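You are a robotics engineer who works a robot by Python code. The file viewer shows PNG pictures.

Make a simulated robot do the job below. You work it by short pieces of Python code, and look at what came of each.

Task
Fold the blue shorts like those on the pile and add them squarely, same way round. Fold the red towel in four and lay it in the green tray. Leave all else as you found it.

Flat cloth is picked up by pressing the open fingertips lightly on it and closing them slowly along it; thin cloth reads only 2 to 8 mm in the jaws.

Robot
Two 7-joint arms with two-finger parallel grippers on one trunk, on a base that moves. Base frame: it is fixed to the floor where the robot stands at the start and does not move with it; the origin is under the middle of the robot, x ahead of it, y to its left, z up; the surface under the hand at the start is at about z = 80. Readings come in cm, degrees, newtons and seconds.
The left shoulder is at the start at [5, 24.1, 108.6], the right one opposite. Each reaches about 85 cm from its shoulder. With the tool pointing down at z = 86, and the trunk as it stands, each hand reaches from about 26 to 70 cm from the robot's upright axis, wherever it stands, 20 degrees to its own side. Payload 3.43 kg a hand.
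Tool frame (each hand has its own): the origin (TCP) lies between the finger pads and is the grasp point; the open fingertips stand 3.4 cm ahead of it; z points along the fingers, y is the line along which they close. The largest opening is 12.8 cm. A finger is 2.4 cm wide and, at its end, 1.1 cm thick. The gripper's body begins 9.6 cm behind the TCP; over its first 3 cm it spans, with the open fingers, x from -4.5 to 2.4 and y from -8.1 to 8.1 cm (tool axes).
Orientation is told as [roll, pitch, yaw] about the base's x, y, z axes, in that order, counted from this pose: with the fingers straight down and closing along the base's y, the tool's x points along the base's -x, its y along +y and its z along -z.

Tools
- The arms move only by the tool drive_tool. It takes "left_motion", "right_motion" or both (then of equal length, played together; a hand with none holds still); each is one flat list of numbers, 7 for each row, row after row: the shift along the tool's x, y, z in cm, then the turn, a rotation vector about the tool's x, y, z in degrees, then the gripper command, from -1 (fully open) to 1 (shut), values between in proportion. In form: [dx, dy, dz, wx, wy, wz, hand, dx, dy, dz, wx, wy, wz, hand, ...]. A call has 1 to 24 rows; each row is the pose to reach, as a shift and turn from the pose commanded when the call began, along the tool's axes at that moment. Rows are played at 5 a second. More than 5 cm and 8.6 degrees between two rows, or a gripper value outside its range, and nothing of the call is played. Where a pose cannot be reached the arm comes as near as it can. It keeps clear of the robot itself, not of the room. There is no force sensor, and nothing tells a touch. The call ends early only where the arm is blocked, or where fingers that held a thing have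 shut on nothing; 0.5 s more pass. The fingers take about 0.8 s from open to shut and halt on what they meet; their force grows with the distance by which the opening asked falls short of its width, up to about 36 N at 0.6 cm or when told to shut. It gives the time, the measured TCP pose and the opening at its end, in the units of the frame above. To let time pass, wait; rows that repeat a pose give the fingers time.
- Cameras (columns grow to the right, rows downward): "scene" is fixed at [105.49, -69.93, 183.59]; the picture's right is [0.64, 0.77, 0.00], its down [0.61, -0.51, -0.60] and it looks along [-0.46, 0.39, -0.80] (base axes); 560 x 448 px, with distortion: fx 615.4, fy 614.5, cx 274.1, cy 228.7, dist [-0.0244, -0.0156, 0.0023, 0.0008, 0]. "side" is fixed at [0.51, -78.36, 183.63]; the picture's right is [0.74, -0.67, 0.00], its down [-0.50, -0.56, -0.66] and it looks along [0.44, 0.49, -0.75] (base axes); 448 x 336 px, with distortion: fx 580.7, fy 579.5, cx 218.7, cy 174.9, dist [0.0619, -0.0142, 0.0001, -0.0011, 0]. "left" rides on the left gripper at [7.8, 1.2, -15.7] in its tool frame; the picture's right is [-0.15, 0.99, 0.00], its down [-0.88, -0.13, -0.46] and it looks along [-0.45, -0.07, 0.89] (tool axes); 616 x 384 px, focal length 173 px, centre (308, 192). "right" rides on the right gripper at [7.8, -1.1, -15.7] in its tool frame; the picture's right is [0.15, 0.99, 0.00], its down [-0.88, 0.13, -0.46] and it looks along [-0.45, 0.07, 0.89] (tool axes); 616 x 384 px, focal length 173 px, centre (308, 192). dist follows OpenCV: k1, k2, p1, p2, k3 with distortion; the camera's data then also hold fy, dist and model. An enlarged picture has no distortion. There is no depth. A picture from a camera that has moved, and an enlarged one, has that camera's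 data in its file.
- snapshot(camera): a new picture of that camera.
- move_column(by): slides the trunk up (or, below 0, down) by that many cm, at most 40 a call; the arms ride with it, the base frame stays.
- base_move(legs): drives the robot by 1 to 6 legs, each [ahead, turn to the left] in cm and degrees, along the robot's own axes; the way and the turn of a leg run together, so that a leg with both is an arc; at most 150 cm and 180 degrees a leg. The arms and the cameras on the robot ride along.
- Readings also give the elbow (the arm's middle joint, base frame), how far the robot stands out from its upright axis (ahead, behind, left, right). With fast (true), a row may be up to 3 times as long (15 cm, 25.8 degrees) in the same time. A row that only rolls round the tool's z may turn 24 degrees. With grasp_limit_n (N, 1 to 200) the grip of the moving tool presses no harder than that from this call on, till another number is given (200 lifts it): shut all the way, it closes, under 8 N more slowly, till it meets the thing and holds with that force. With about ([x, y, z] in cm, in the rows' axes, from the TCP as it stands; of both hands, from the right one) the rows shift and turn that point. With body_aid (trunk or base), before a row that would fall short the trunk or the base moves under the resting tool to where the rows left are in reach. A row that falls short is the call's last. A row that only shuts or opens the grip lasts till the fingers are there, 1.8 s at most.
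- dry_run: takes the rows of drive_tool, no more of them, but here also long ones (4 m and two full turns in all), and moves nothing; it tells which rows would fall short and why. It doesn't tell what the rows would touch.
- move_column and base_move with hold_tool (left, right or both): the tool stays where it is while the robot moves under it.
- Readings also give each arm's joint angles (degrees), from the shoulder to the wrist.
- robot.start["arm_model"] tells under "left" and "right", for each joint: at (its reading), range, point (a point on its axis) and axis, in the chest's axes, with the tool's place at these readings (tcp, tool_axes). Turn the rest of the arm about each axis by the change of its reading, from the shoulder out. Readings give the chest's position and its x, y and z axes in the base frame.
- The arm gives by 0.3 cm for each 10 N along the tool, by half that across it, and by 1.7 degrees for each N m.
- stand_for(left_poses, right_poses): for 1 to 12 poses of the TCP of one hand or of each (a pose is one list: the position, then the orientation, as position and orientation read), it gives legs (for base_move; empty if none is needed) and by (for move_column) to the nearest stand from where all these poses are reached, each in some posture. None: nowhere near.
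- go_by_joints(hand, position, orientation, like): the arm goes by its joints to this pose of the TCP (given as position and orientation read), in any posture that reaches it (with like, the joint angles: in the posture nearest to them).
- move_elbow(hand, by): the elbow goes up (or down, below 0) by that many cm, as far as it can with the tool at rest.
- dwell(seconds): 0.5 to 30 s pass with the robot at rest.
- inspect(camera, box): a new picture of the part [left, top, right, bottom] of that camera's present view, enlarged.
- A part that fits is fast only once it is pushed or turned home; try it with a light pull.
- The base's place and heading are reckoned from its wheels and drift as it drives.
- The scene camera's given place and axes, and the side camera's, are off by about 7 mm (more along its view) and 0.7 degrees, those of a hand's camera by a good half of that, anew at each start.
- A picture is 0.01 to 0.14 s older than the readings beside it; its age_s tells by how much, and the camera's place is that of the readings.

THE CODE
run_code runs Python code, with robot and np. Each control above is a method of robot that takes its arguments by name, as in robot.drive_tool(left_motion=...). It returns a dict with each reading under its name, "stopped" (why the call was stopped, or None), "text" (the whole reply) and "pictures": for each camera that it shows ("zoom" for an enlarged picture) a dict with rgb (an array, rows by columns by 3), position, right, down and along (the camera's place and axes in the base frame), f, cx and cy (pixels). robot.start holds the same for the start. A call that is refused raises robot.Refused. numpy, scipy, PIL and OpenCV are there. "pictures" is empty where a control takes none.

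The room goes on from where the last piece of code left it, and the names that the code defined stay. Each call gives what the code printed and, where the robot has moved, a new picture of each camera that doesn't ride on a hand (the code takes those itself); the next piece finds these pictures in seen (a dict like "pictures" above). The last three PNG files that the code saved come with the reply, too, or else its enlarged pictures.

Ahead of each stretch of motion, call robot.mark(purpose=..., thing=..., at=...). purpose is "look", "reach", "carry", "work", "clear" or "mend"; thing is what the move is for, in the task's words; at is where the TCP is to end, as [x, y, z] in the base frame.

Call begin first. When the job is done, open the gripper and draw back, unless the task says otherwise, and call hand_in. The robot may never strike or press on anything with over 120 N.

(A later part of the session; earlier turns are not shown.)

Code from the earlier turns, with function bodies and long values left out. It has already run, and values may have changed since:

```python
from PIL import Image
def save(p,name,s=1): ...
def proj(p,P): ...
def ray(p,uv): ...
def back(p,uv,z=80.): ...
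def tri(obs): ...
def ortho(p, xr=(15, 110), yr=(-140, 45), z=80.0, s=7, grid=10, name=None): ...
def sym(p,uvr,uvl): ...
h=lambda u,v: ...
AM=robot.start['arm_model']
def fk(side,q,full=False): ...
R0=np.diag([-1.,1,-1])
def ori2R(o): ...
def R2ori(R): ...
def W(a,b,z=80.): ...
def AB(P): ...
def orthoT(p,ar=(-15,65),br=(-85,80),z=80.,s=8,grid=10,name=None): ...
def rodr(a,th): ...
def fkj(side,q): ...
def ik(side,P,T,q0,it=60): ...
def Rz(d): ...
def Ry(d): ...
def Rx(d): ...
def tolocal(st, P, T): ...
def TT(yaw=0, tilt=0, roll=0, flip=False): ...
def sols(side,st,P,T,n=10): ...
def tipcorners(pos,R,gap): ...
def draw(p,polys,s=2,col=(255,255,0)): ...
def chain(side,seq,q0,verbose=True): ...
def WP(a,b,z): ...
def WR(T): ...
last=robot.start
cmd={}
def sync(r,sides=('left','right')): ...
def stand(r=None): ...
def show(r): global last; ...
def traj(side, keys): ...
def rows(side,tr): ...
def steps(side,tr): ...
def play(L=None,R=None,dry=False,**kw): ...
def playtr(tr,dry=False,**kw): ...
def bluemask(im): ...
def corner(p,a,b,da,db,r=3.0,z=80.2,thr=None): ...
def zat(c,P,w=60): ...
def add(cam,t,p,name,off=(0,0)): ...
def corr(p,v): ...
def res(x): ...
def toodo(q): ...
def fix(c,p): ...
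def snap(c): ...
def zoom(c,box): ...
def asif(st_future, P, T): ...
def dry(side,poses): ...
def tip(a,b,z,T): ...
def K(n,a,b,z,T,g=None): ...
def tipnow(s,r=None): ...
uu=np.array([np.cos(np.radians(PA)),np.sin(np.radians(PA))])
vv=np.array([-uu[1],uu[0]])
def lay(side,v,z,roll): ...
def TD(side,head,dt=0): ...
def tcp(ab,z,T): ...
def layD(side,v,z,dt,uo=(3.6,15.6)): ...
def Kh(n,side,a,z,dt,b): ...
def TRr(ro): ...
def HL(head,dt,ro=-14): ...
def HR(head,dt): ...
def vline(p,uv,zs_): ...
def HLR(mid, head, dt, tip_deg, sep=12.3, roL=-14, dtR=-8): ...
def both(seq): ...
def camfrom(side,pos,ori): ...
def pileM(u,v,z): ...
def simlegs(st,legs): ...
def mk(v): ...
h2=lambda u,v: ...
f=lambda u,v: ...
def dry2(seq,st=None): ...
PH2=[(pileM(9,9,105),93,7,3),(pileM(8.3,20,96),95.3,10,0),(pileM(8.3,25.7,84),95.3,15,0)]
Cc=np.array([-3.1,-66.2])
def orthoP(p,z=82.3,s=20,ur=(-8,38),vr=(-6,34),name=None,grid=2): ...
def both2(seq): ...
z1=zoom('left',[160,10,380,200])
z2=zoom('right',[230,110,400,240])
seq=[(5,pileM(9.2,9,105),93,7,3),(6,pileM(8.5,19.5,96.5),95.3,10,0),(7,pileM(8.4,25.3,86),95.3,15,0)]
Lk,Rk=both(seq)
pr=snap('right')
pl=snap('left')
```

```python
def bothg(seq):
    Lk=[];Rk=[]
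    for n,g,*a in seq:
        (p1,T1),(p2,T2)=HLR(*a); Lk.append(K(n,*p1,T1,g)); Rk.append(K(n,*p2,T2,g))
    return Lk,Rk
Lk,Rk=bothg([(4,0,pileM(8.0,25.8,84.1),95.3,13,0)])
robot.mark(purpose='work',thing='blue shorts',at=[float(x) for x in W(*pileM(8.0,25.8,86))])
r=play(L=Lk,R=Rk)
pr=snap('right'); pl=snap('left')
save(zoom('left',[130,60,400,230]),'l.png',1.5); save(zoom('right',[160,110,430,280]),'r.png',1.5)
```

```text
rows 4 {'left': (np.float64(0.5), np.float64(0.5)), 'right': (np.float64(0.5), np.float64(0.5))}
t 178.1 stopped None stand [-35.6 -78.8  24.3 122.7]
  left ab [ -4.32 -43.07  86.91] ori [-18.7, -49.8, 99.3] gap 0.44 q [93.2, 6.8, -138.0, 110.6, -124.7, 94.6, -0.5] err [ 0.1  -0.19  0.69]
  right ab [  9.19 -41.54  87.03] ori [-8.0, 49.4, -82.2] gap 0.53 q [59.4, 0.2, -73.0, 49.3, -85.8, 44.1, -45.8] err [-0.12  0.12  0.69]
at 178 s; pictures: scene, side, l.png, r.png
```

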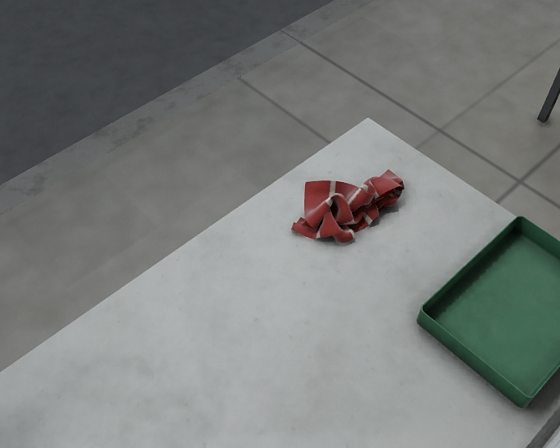

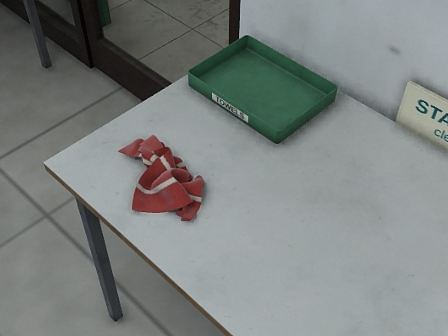

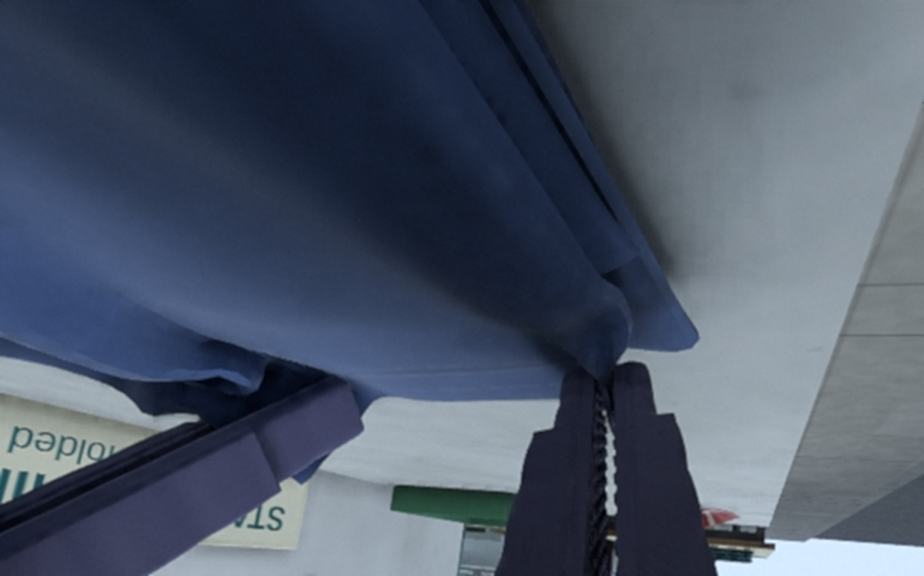

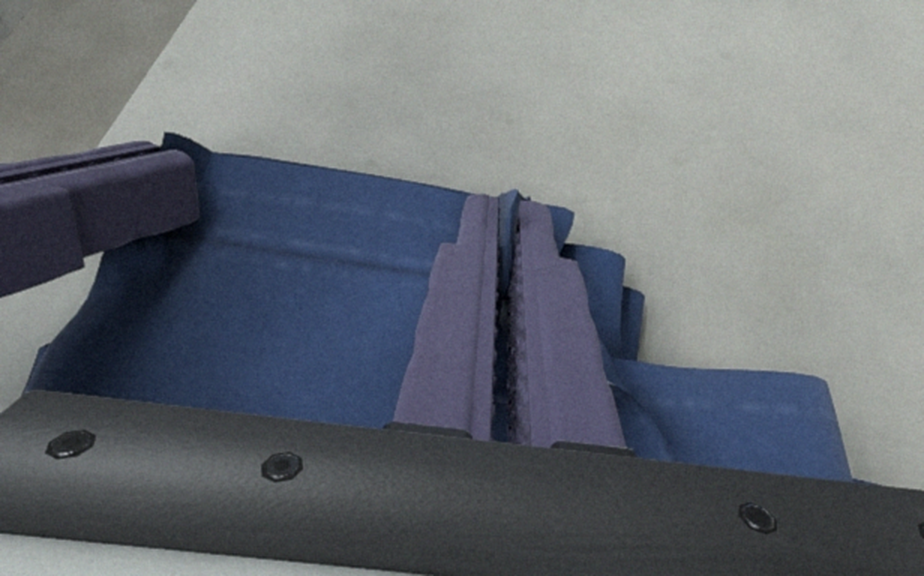

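```python
s=robot.snapshot(camera='left'); print(s['text'][:1500])
try: show(s)
except Exception as e: print(e)
```

```text
taken
'time'
at 178 s; pictures: none, as the robot has not moved
```

```python
for c,off in(('left',[7.8,1.2,-15.7]),('right',[7.8,-1.1,-15.7])):
    p=robot.snapshot(camera=c)['pictures'][c]
    Rm=ori2R(last[c+'_orientation']); P=np.array(p['position'])-Rm@np.array(off)
    print(c,AB(P).round(2),AB(cmd[c][0]).round(2),tipnow(c))
print(last['text'][:1500])
```

```text
Traceback (most recent call last):
  File "code78", line 3, in <module>
    Rm=ori2R(last[c+'_orientation']); P=np.array(p['position'])-Rm@np.array(off)
             ~~~~^^^^^^^^^^^^^^^^^^
KeyError: 'left_orientation'
at 178 s; pictures: none, as the robot has not moved
```

```python
last=r
for c,off in(('left',[7.8,1.2,-15.7]),('right',[7.8,-1.1,-15.7])):
    p=robot.snapshot(camera=c)['pictures'][c]
    Rm=ori2R(last[c+'_orientation']); P=np.array(p['position'])-Rm@np.array(off)
    print(c,AB(P).round(2),AB(cmd[c][0]).round(2),tipnow(c))
print(last['text'][:2500])
```

```text
left [ -4.29 -43.07  87.02] [ -4.41 -42.88  86.22] [ -3.51 -40.51  84.83]
right [  9.02 -41.53  86.93] [  9.3  -41.66  86.34] [  8.5  -39.03  84.84]
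time: 178.1
left_position: [43.64, -95.04, 86.91]
left_orientation: [-18.7, -49.8, 99.3]
left_finger_gap: 0.44
left_joint angles: [93.2, 6.8, -138.0, 110.6, -124.7, 94.6, -0.5]
left_elbow: [34.3, -92.7, 123.0]
right_position: [57.05, -92.8, 87.03]
right_orientation: [-8.0, 49.4, -82.2]
right_finger_gap: 0.53
right_joint angles: [59.4, 0.2, -73.0, 49.3, -85.8, 44.1, -45.8]
right_elbow: [53.2, -137.8, 107.49]
left joints allow a turn about the tool's z of: [170.0, -190.0]
right joints allow a turn about the tool's z of: [220.0, -120.0]
trunk travel left (down, up): [-39.8, 0.3]
robot x, y, heading: [14.23, -132.4, 27.3]
stands out: [62.0, 28.0, 33.0, 30.0]
chest position: [14.43, -132.91, 122.74]
chest axes: [[0.8877, 0.4604, 0.002], [-0.4604, 0.8877, 0.001], [-0.0014, -0.0018, 1.0]]
at 178 s; pictures: none, as the robot has not moved
```

```python
Lk,Rk=bothg([(2,0,pileM(8.0,25.8,83.8),95.3,12,0),(5,4.2,pileM(8.0,25.8,83.8),95.3,12,0),(3,4.2,pileM(8.0,25.0,88.5),95.3,10,0)])
Lk+= [K(10,*pileM(-3,27,101),TT(75,8),5)]
Rk+= [K(10,*pileM(21,11,101),TT(95,25,flip=True),5)]
play(L=Lk,R=Rk,dry=True)
```

```text
rows 20 {'left': (np.float64(2.0), np.float64(4.3)), 'right': (np.float64(2.6), np.float64(2.2))}
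every row is in reach
at 178 s; pictures: scene, side
```

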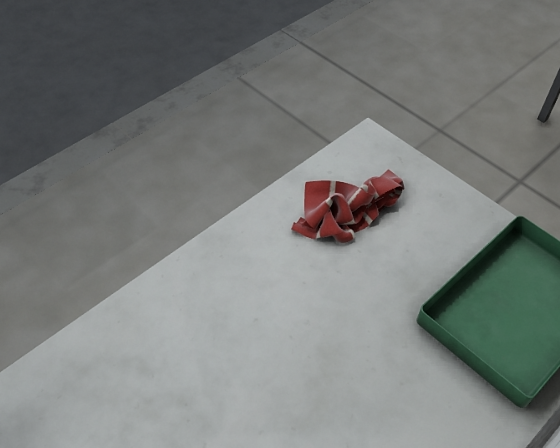

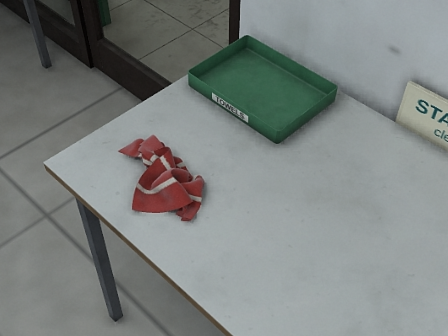

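```python
robot.mark(purpose='clear',thing='blue shorts',at=[float(x) for x in Rk[-1][1]])
r=play(L=Lk,R=Rk)
pr=snap('right'); pl=snap('left')
save(pl,'l.png',2); save(pr,'r.png',2)
a=orthoP(pr,83); b=orthoP(pl,83); Image.fromarray(np.hstack([a,b])).save('o.png')
```

```text
rows 20 {'left': (np.float64(2.0), np.float64(4.3)), 'right': (np.float64(2.6), np.float64(2.2))}
t 183.8 stopped None stand [-35.6 -78.8  24.3 122.7]
  left ab [ -8.69 -40.09 104.38] ori [-0.1, -7.9, 78.0] gap 5.13 q [122.2, 51.8, -117.8, 120.4, -81.3, 82.3, -65.9] err [ 0.02 -0.04  0.01]
  right ab [ 16.82 -54.74 104.1 ] ori [-0.1, 25.2, -82.1] gap 4.92 q [86.1, 17.4, -78.3, 72.0, -89.5, 74.8, -17.2] err [-0.1  -0.    0.02]
at 184 s; pictures: scene, side, l.png, r.png, o.png
```

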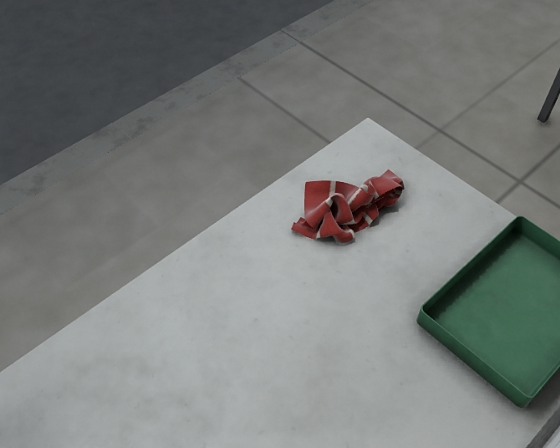

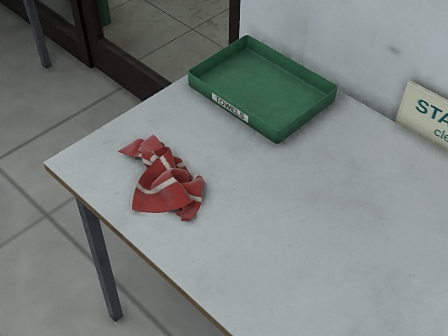

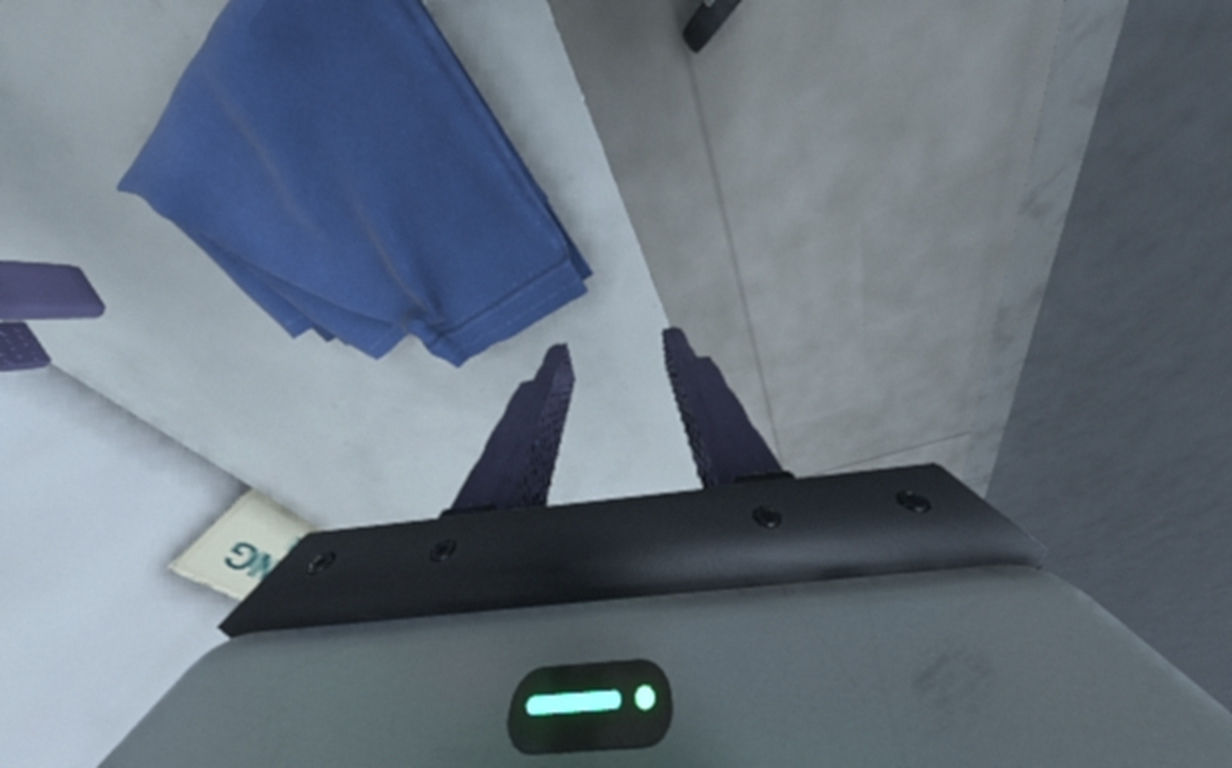

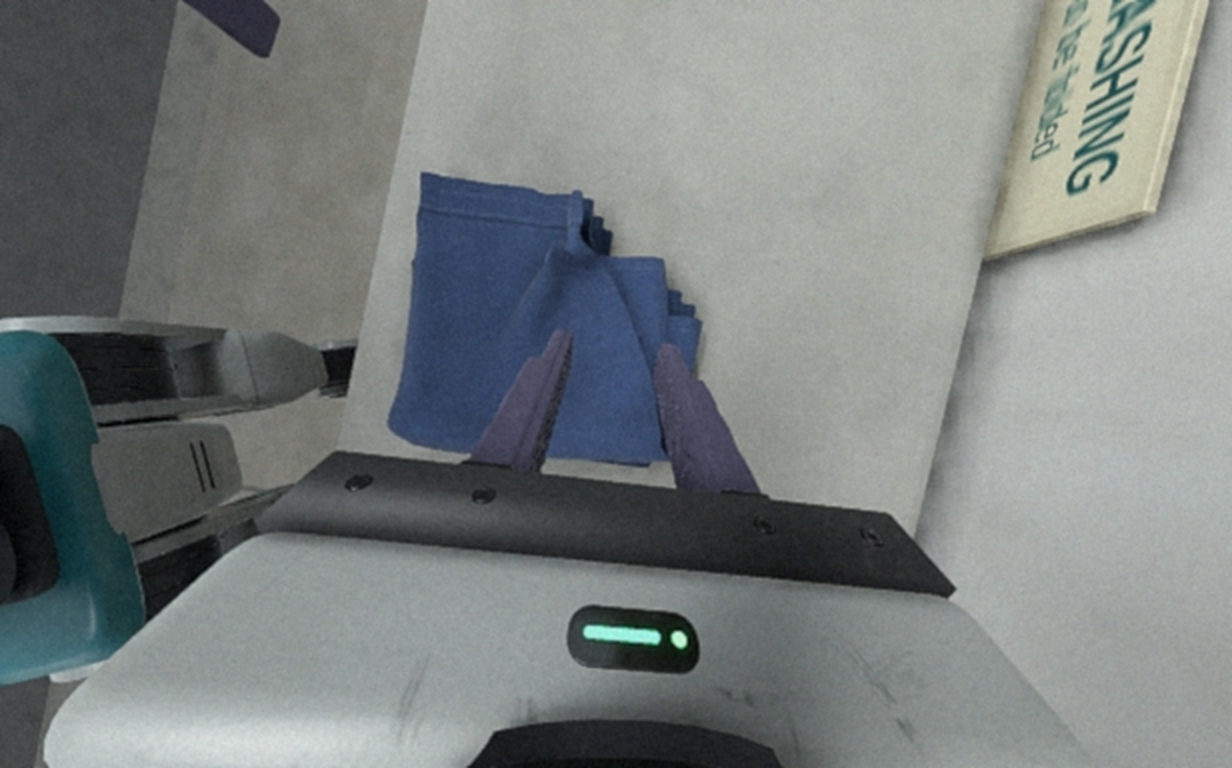

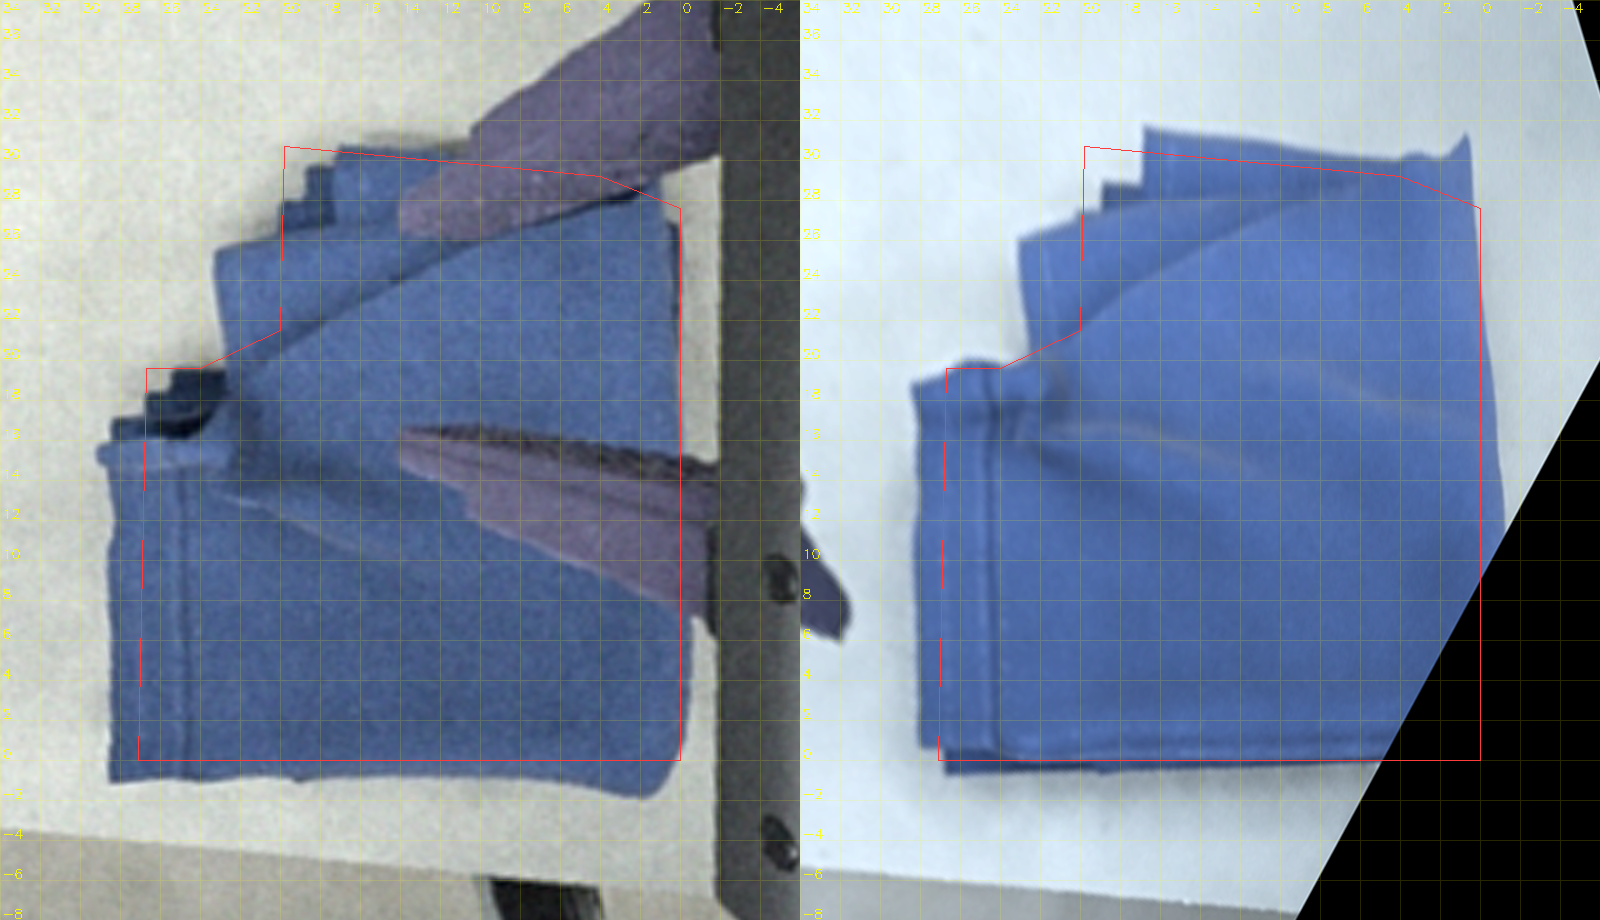

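```python
zr=zat('right',W(*pileM(19,22,83)),80); zl=zat('left',W(*pileM(19,22,83)),130)
save(zr,'r.png',1.8); save(zl,'l.png',1.8)
z3=zoom('right',[180,70,380,240]); save(z3,'o.png',1.8)
print(zr['rgb'].shape, zl['rgb'].shape, AB(zr['position']),AB(zl['position']))
```

```text
(384, 616, 3) (384, 616, 3) [ 15.51076826 -54.4049416  121.36601967] [-12.12886458 -48.71438585 117.90316104]
at 184 s; pictures: r.png, l.png, o.png
```

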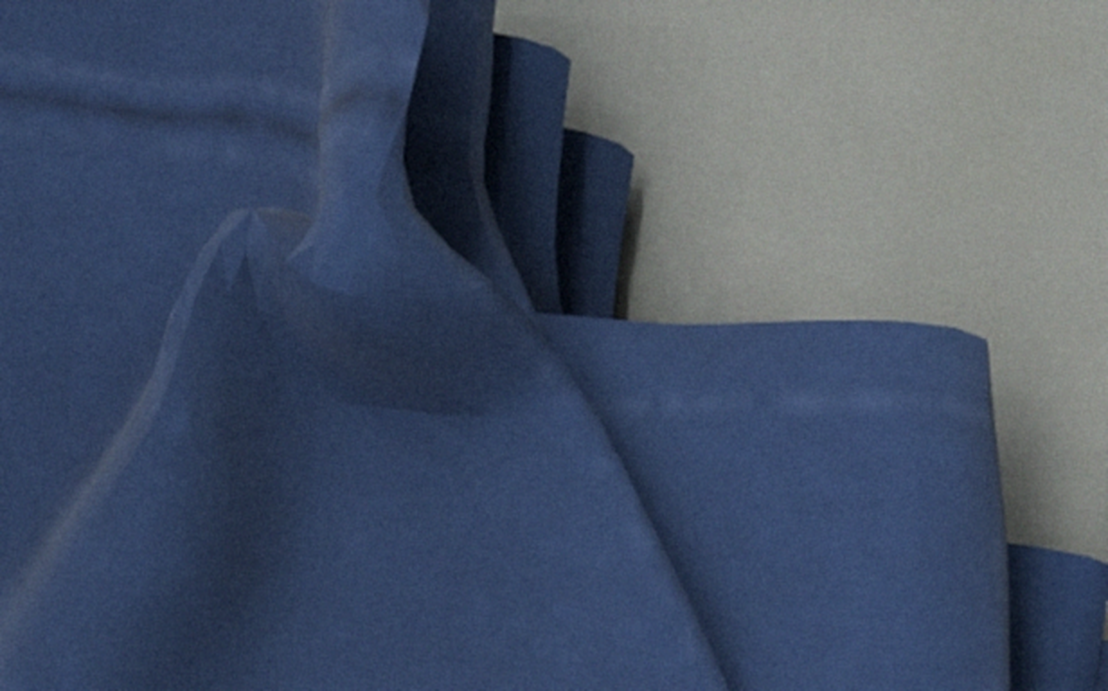

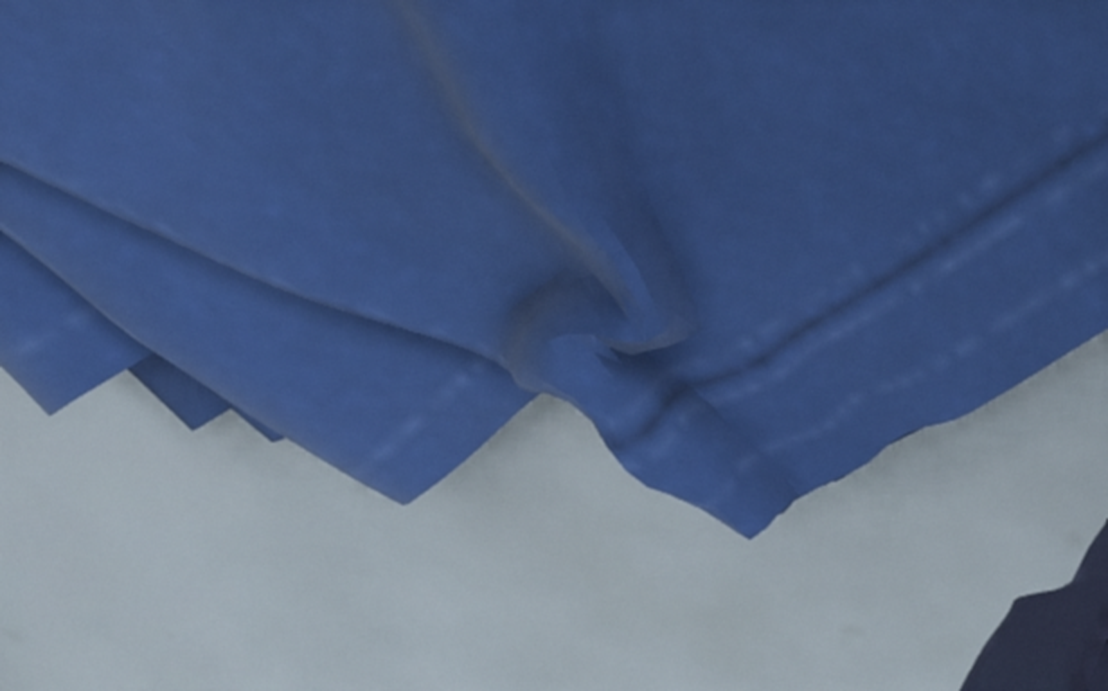

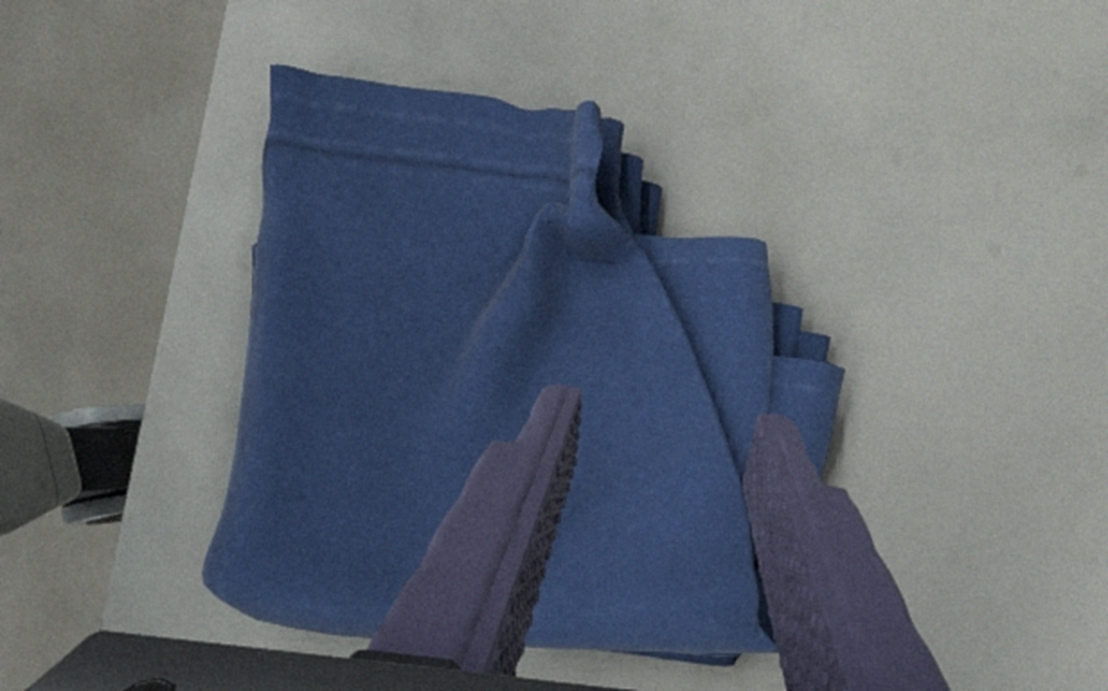

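```python
def toP(X):
    q=AB(X); d=q[:2]-np.array(Cc[:2]); return np.array([d@np.array(uu[:2]),d@np.array(vv[:2]),q[2]]).round(2)
pts={'flap top corner':((590,103),(750,538)),'flap seam line':((601,152),(615,445)),'leg corner':((765,241),(405,504)),'lower leg corner':((844,369),(52,414)),'pile hem1':((802,309),(275,441)),'pile hem2':((829,336),(193,430)),'hump tip':((556,204),(640,350)),'band foot':((569,178),(690,385))}
for k,(a,b) in pts.items():
    X,e=tri([(z3,np.array(a)/1.8),(zl,np.array(b)/1.8)]); print(k,toP(X),e)
X,e=tri([(z3,np.array((271,65))/1.8),(pl,np.array((586,291))/2)]); print('waist corner',toP(X),e)
```

```text
flap top corner [15.81 27.32 86.85] [array([ 0.5, -1.9]), array([-1.1, -3.5])]
flap seam line [16.54 24.26 87.45] [array([-1.6,  4.8]), array([3.2, 9.1])]
leg corner [25.52 23.12 83.49] [array([ 0.3, -0.7]), array([-0.6, -1.5])]
lower leg corner [30.61 16.91 83.88] [array([ 0.6, -1.1]), array([-1.4, -2.6])]
pile hem1 [28.33 20.24 81.99] [array([ 0.5, -1. ]), array([-1.1, -2.3])]
pile hem2 [30.09 18.98 81.85] [array([ 0.4, -0.9]), array([-1., -2.])]
hump tip [14.72 22.45 86.46] [array([ 0.4, -1.3]), array([-1.1, -2.9])]
band foot [15.05 23.96 85.58] [array([-0.1,  0.4]), array([0.3, 0.7])]
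waist corner [ 0.19 27.33 85.37] [array([ 0. , -0.3]), array([-0. , -0.2])]
at 184 s; pictures: none, as the robot has not moved
```

```python
def TS(head,tilt,spin=0):
    # fingers point to 'head' with 'tilt' from straight down; spin about the tool's own z (0: camera under/behind, 180: on top)
    return Rz(head)@Ry(-tilt)@R0@Rz(spin)
stN=tuple(simlegs(stand(),[(-7,62),(30,0),(10,-78)]))+(122.7,)
print(np.round(stN,1))
qL=last['left_joint angles']; qR=last['right_joint angles']
for side in('left','right'): print(side,np.round(AM[side]['range'],0).tolist())
for sp in (90,-90):
    T=TS(-72,54,sp); print('spin',sp,'x',T[:,0].round(2),'y',T[:,1].round(2),'z',T[:,2].round(2))
    chain('left',[(stN,pileM(18,36,100),TS(-72,25,sp)),(stN,pileM(23,27,88),T),(stN,pileM(24,21,83.7),T),(stN,pileM(28.5,17.5,85.5),TS(-82,54,sp))],qL)
for sp in (0,180):
    chain('right',[(stN,pileM(8,15,100),TS(80,20,sp)),(stN,pileM(6,25.5,84),TS(70,25,sp))],qR)
```

```text
[-31.2 -47.6   8.3 122.7]
left [[-66.0, 170.0], [-23.0, 147.0], [-147.0, 147.0], [2.0, 144.0], [-164.0, 164.0], [-115.0, 115.0], [-172.0, 172.0]]
right [[-66.0, 170.0], [-23.0, 147.0], [-147.0, 147.0], [2.0, 144.0], [-164.0, 164.0], [-115.0, 115.0], [-172.0, 172.0]]
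spin 90 x [ 0.95  0.31 -0.  ] y [ 0.18 -0.56  0.81] z [ 0.25 -0.77 -0.59]
left 8.299999999999997 [ 11. -29. 100.] loc [ 45.  13. -23.] err 0.0 [ 116.   45. -126.  110.  -64.   46.   59.] elb [26. 45.  9.] wr [43. 22. -1.] d 38.4
left 8.299999999999997 [ 17. -37.  88.] loc [ 50.   3. -35.] err 0.0 [  72.   40. -103.   89.  -48.   26.   20.] elb [29. 43. -8.] wr [ 46.  22. -21.] d 46.3
left 8.299999999999997 [ 19. -43.  84.] loc [ 50.  -3. -39.] err 0.0 [  67.   29. -103.   79.  -48.   22.   19.] elb [ 31.  37. -11.] wr [ 47.  16. -25.] d 49.6
left 8.299999999999997 [ 24. -46.  86.] loc [ 55.  -6. -37.] err 0.0 [ 67.  15. -94.  55. -44.  44.   7.] elb [ 33.  30. -12.] wr [ 55.  13. -23.] d 56.0
spin -90 x [-0.95 -0.31 -0.  ] y [-0.18  0.56 -0.81] z [ 0.25 -0.77 -0.59]
left 8.299999999999997 [ 11. -29. 100.] loc [ 45.  13. -23.] err 0.0 [ 103.   49. -109.  110.  -74.   56. -116.] elb [26. 46.  4.] wr [43. 22. -1.] d 38.4
left 8.299999999999997 [ 17. -37.  88.] loc [ 50.   3. -35.] err 0.0 [  67.   41.  -95.   89.  -57.   29. -155.] elb [ 28.  43. -10.] wr [ 46.  22. -21.] d 46.3
left 8.299999999999997 [ 19. -43.  84.] loc [ 50.  -3. -39.] err 0.0 [  63.   29.  -96.   79.  -58.   25. -155.] elb [ 30.  38. -13.] wr [ 47.  16. -25.] d 49.6
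left 8.299999999999997 [ 24. -46.  86.] loc [ 55.  -6. -37.] err 0.0 [  62.   15.  -84.   55.  -56.   47. -169.] elb [ 32.  30. -14.] wr [ 55.  13. -23.] d 56.0
right 8.299999999999997 [  3. -51. 100.] loc [ 34.  -8. -23.] err 3.4 [  27.   23.  -26.  134. -121.  113.  166.] elb [ 20. -36. -25.] wr [ 32. -19.  -3.] d 27.5
right 8.299999999999997 [  1. -40.  84.] loc [ 32.   3. -39.] err 0.7 [   9.    9.  -45.  120. -160.   94.  170.] elb [ 11. -28. -30.] wr [ 28.  -7. -17.] d 34.0
right 8.299999999999997 [  3. -51. 100.] loc [ 34.  -8. -23.] err 0.0 [ 82.  47. -82. 134. -98.  76.  15.] elb [ 28. -45.  -3.] wr [ 31. -16.  -1.] d 27.7
right 8.299999999999997 [  1. -40.  84.] loc [ 32.   3. -39.] err 0.0 [  60.   26.  -97.  120. -139.   67.   39.] elb [ 30. -36. -14.] wr [ 28.  -6. -17.] d 33.8
at 184 s; pictures: none, as the robot has not moved
```

```python
robot.mark(purpose='reach',thing='blue shorts',at=[float(x) for x in W(*pileM(24,23,86))])
r=robot.base_move(legs=[[-7,62],[30,0],[10,-78]]); sync(r); show(r); print(r['text'][:300])
pr=snap('right'); pl=snap('left')
save(pl,'l.png',2); save(pr,'r.png',2)
```

```text
t 192.1 stopped None stand [-31.2 -47.8   7.7 122.7]
  left ab [  5.83 -18.   104.36] ori [0.0, -7.9, 61.6] gap 5.13 q [122.9, 51.7, -118.7, 120.5, -81.1, 81.8, -65.9] err [0. 0. 0.]
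  right ab [ 26.23 -39.34 104.04] ori [-0.1, 25.0, -98.5] gap 4.92 q [86.1, 17.2, -78.3, 71.7, -89.4, 74.9, -17.4] err [0. 0. 0.]
time: 192.1
left_position: [52.46, -69.47, 104.36]
left_orientation: [0.0, -7.9, 61.6]
left_finger_gap: 5.13
left_joint angles: [122.9, 51.7, -118.7, 120.5, -81.1, 81.8, -65.9]
left_elbow: [30.9, -50.5, 133.1]
right_position: [73.95, -89.71, 104.04]
right_orientation: [-0.1, 25.0, -98.5]
right_finge
at 192 s; pictures: scene, side, l.png, r.png
```

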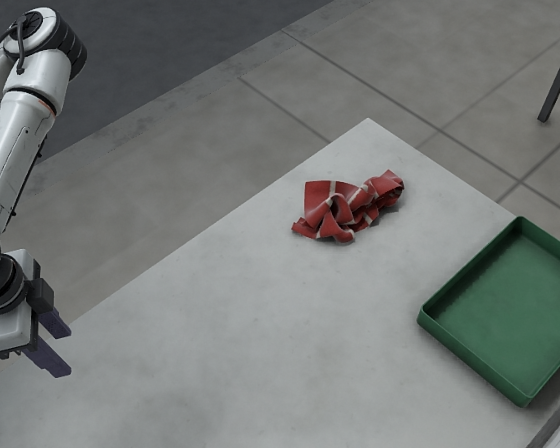

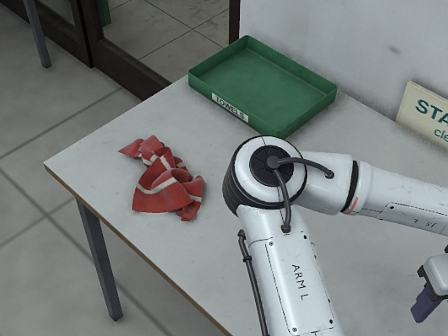

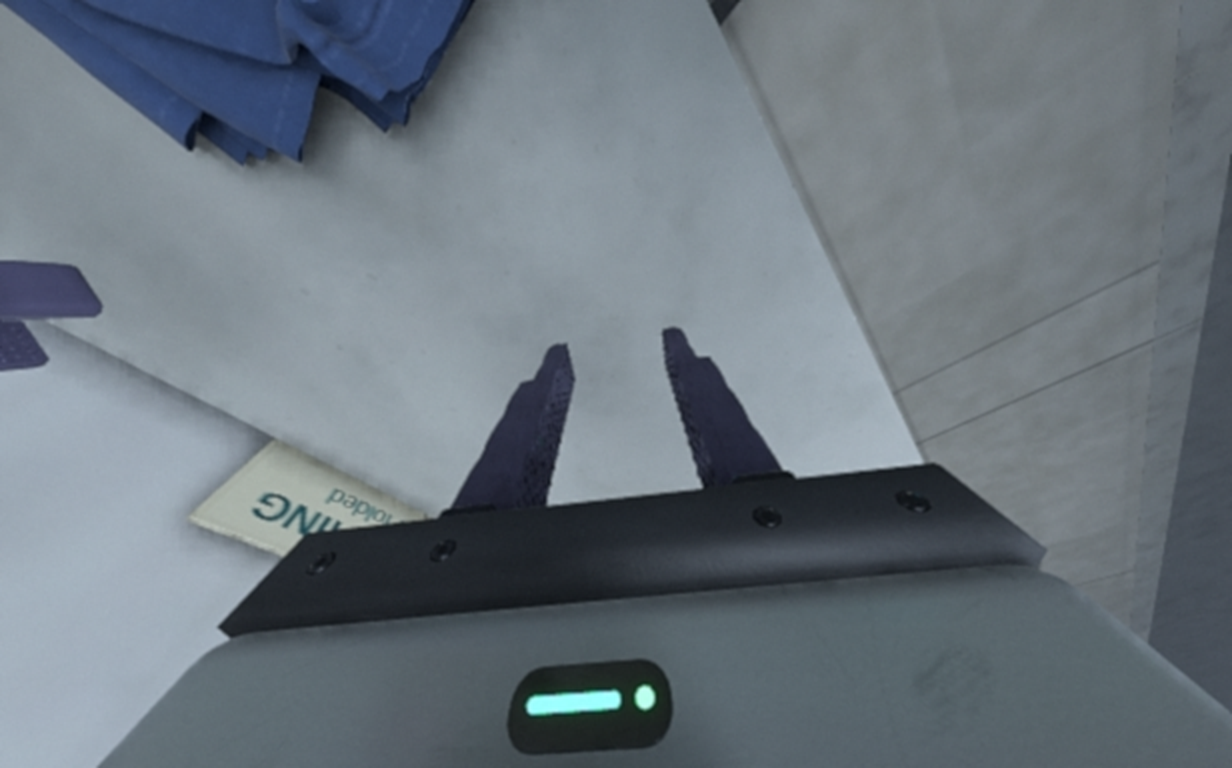

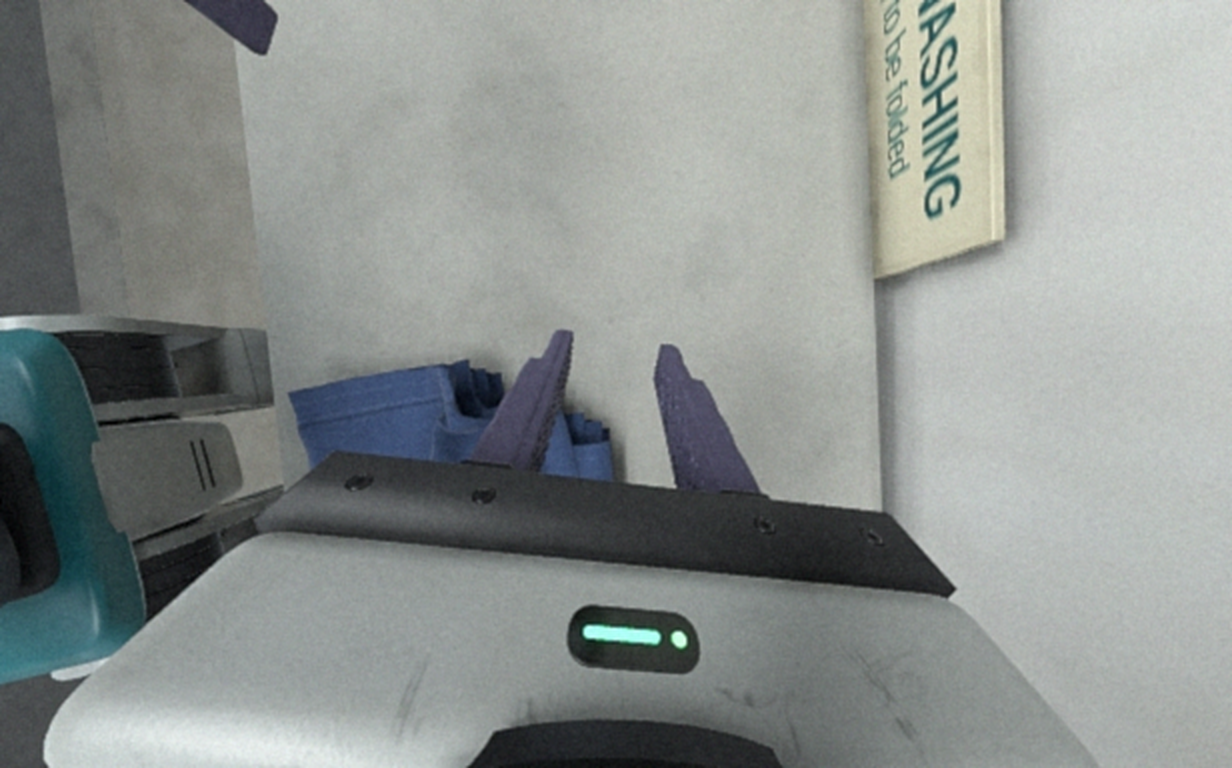

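```python
zl=zoom('left',[80,0,240,100]); zr=zoom('right',[135,140,315,252])
save(zl,'l.png',1.8); save(zr,'r.png',1.8)
for k,P in{'flap':(15.81,27.32,86.85),'legc':(25.52,23.12,83.49),'low':(30.61,16.91,83.88),'hem1':(28.33,20.24,82),'hem2':(30.09,18.98,81.85),'wc':(.19,27.33,85.37)}.items():
    X=W(*pileM(*P)); print(k,(proj(zl,X)*1.8).round(0),(proj(zr,X)*1.8).round(0))
```

```text
flap [758. 314.] [525. 274.]
legc [481. 547.] [869. 348.]
low [ 99. 509.] [1041.  498.]
hem1 [359. 544.] [963. 409.]
hem2 [285. 561.] [1016.  434.]
wc [1247. -601.] [ 53. 353.]
at 192 s; pictures: l.png, r.png
```

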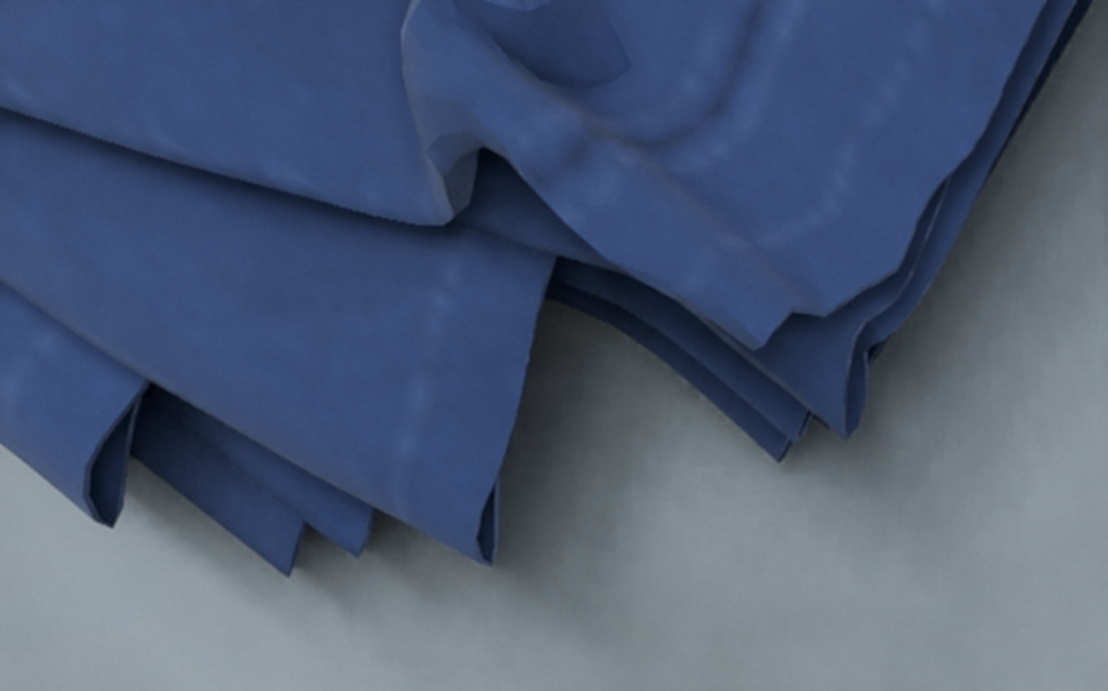

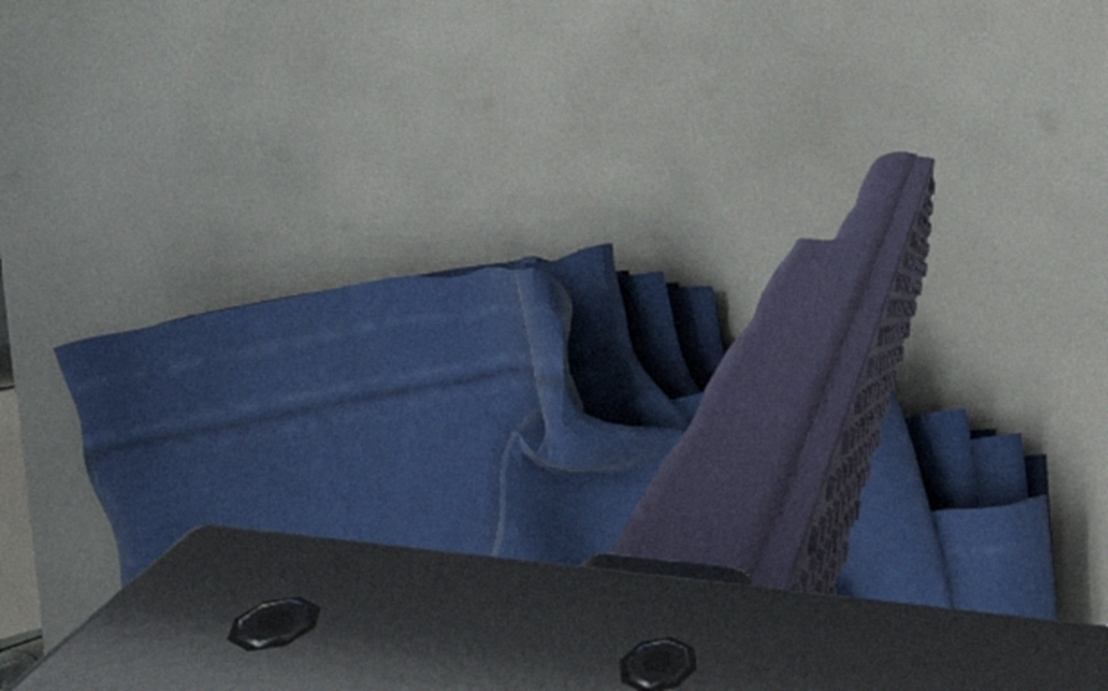

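```python
X,e=tri([(z3,np.array((765,241))/1.8),(zl,np.array((484,552))/1.8)]); print(toP(X),e)
TLc=TS(-72,54,90); TRp=TS(70,25,180)
Lk=[K(12,*pileM(20,38,98),TS(-72,20,125),3.2),K(8,*pileM(22.6,28.2,87.3),TLc,3.2)]
Rk=[K(11,*pileM(10,24,91),TRp,0),K(5,*pileM(8,25.3,86),TRp,0),K(4,*pileM(8,25.3,84.0),TRp,0)]
play(L=Lk,R=Rk,dry=True)
chain('left',[(stand(),pileM(20,38,98),TS(-72,20,125)),(stand(),pileM(22.6,28.2,87.3),TLc)],last['left_joint angles'])
```

```text
[25.58 23.12 83.37] [array([ 0.6, -0.2]), array([ 0. , -1.4])]
rows 20 {'left': (np.float64(2.3), np.float64(9.0)), 'right': (np.float64(3.2), np.float64(0.8))}
every row is in reach
left 7.699999999999999 [ 13. -27.  98.] loc [ 47.  15. -25.] err 0.0 [ 111.   45. -122.  104.  -68.   53.   24.] elb [27. 45.  7.] wr [45. 23. -3.] d 40.6
left 7.699999999999999 [ 17. -36.  87.] loc [ 49.   5. -35.] err 0.0 [  72.   43. -105.   90.  -43.   25.   14.] elb [28. 44. -8.] wr [ 46.  24. -22.] d 46.0
at 192 s; pictures: scene, side
```

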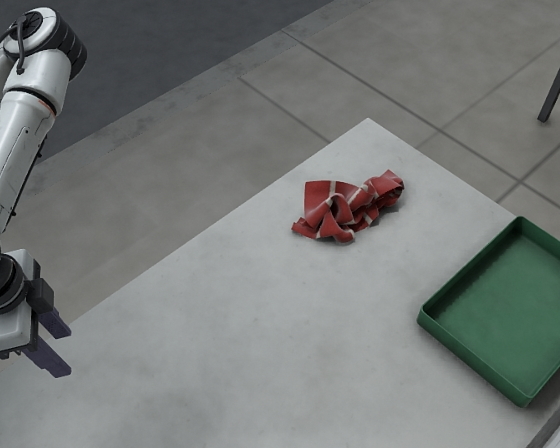

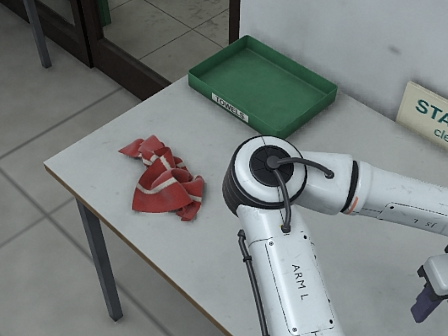

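```python
Lk=[K(14,*pileM(21,41,98),TS(-72,20,125),3.2),K(9,*pileM(22.6,28.2,87.3),TLc,3.2)]
Rk=[K(11,*pileM(10,22.5,92),TRp,0),K(6,*pileM(8,25.3,86),TRp,0),K(5,*pileM(8,25.3,84.2),TRp,0)]
robot.mark(purpose='reach',thing='blue shorts',at=[float(x) for x in Lk[-1][1]])
r=play(L=Lk,R=Rk)
pr=snap('right'); pl=snap('left')
save(pl,'l.png',2); save(pr,'r.png',2)
zl=zat('left',W(*pileM(24,23,84)),170); save(zl,'o.png',1.8)
```

```text
rows 23 {'left': (np.float64(2.4), np.float64(7.7)), 'right': (np.float64(3.2), np.float64(0.8))}
t 197.1 stopped None stand [-31.2 -47.8   7.7 122.6]
  left ab [ 15.97 -33.46  89.3 ] ori [54.2, 0.1, -159.0] gap 3.13 q [77.2, 48.1, -108.5, 94.0, -38.3, 26.7, 10.7] err [ 0.02 -0.04  0.  ]
  right ab [  2.05 -41.59  87.44] ori [0.0, 25.1, -106.9] gap 0.0 q [65.7, 28.1, -95.8, 123.6, -132.6, 67.6, 38.2] err [0.01 0.03 0.16]
at 197 s; pictures: scene, side, l.png, r.png, o.png
```

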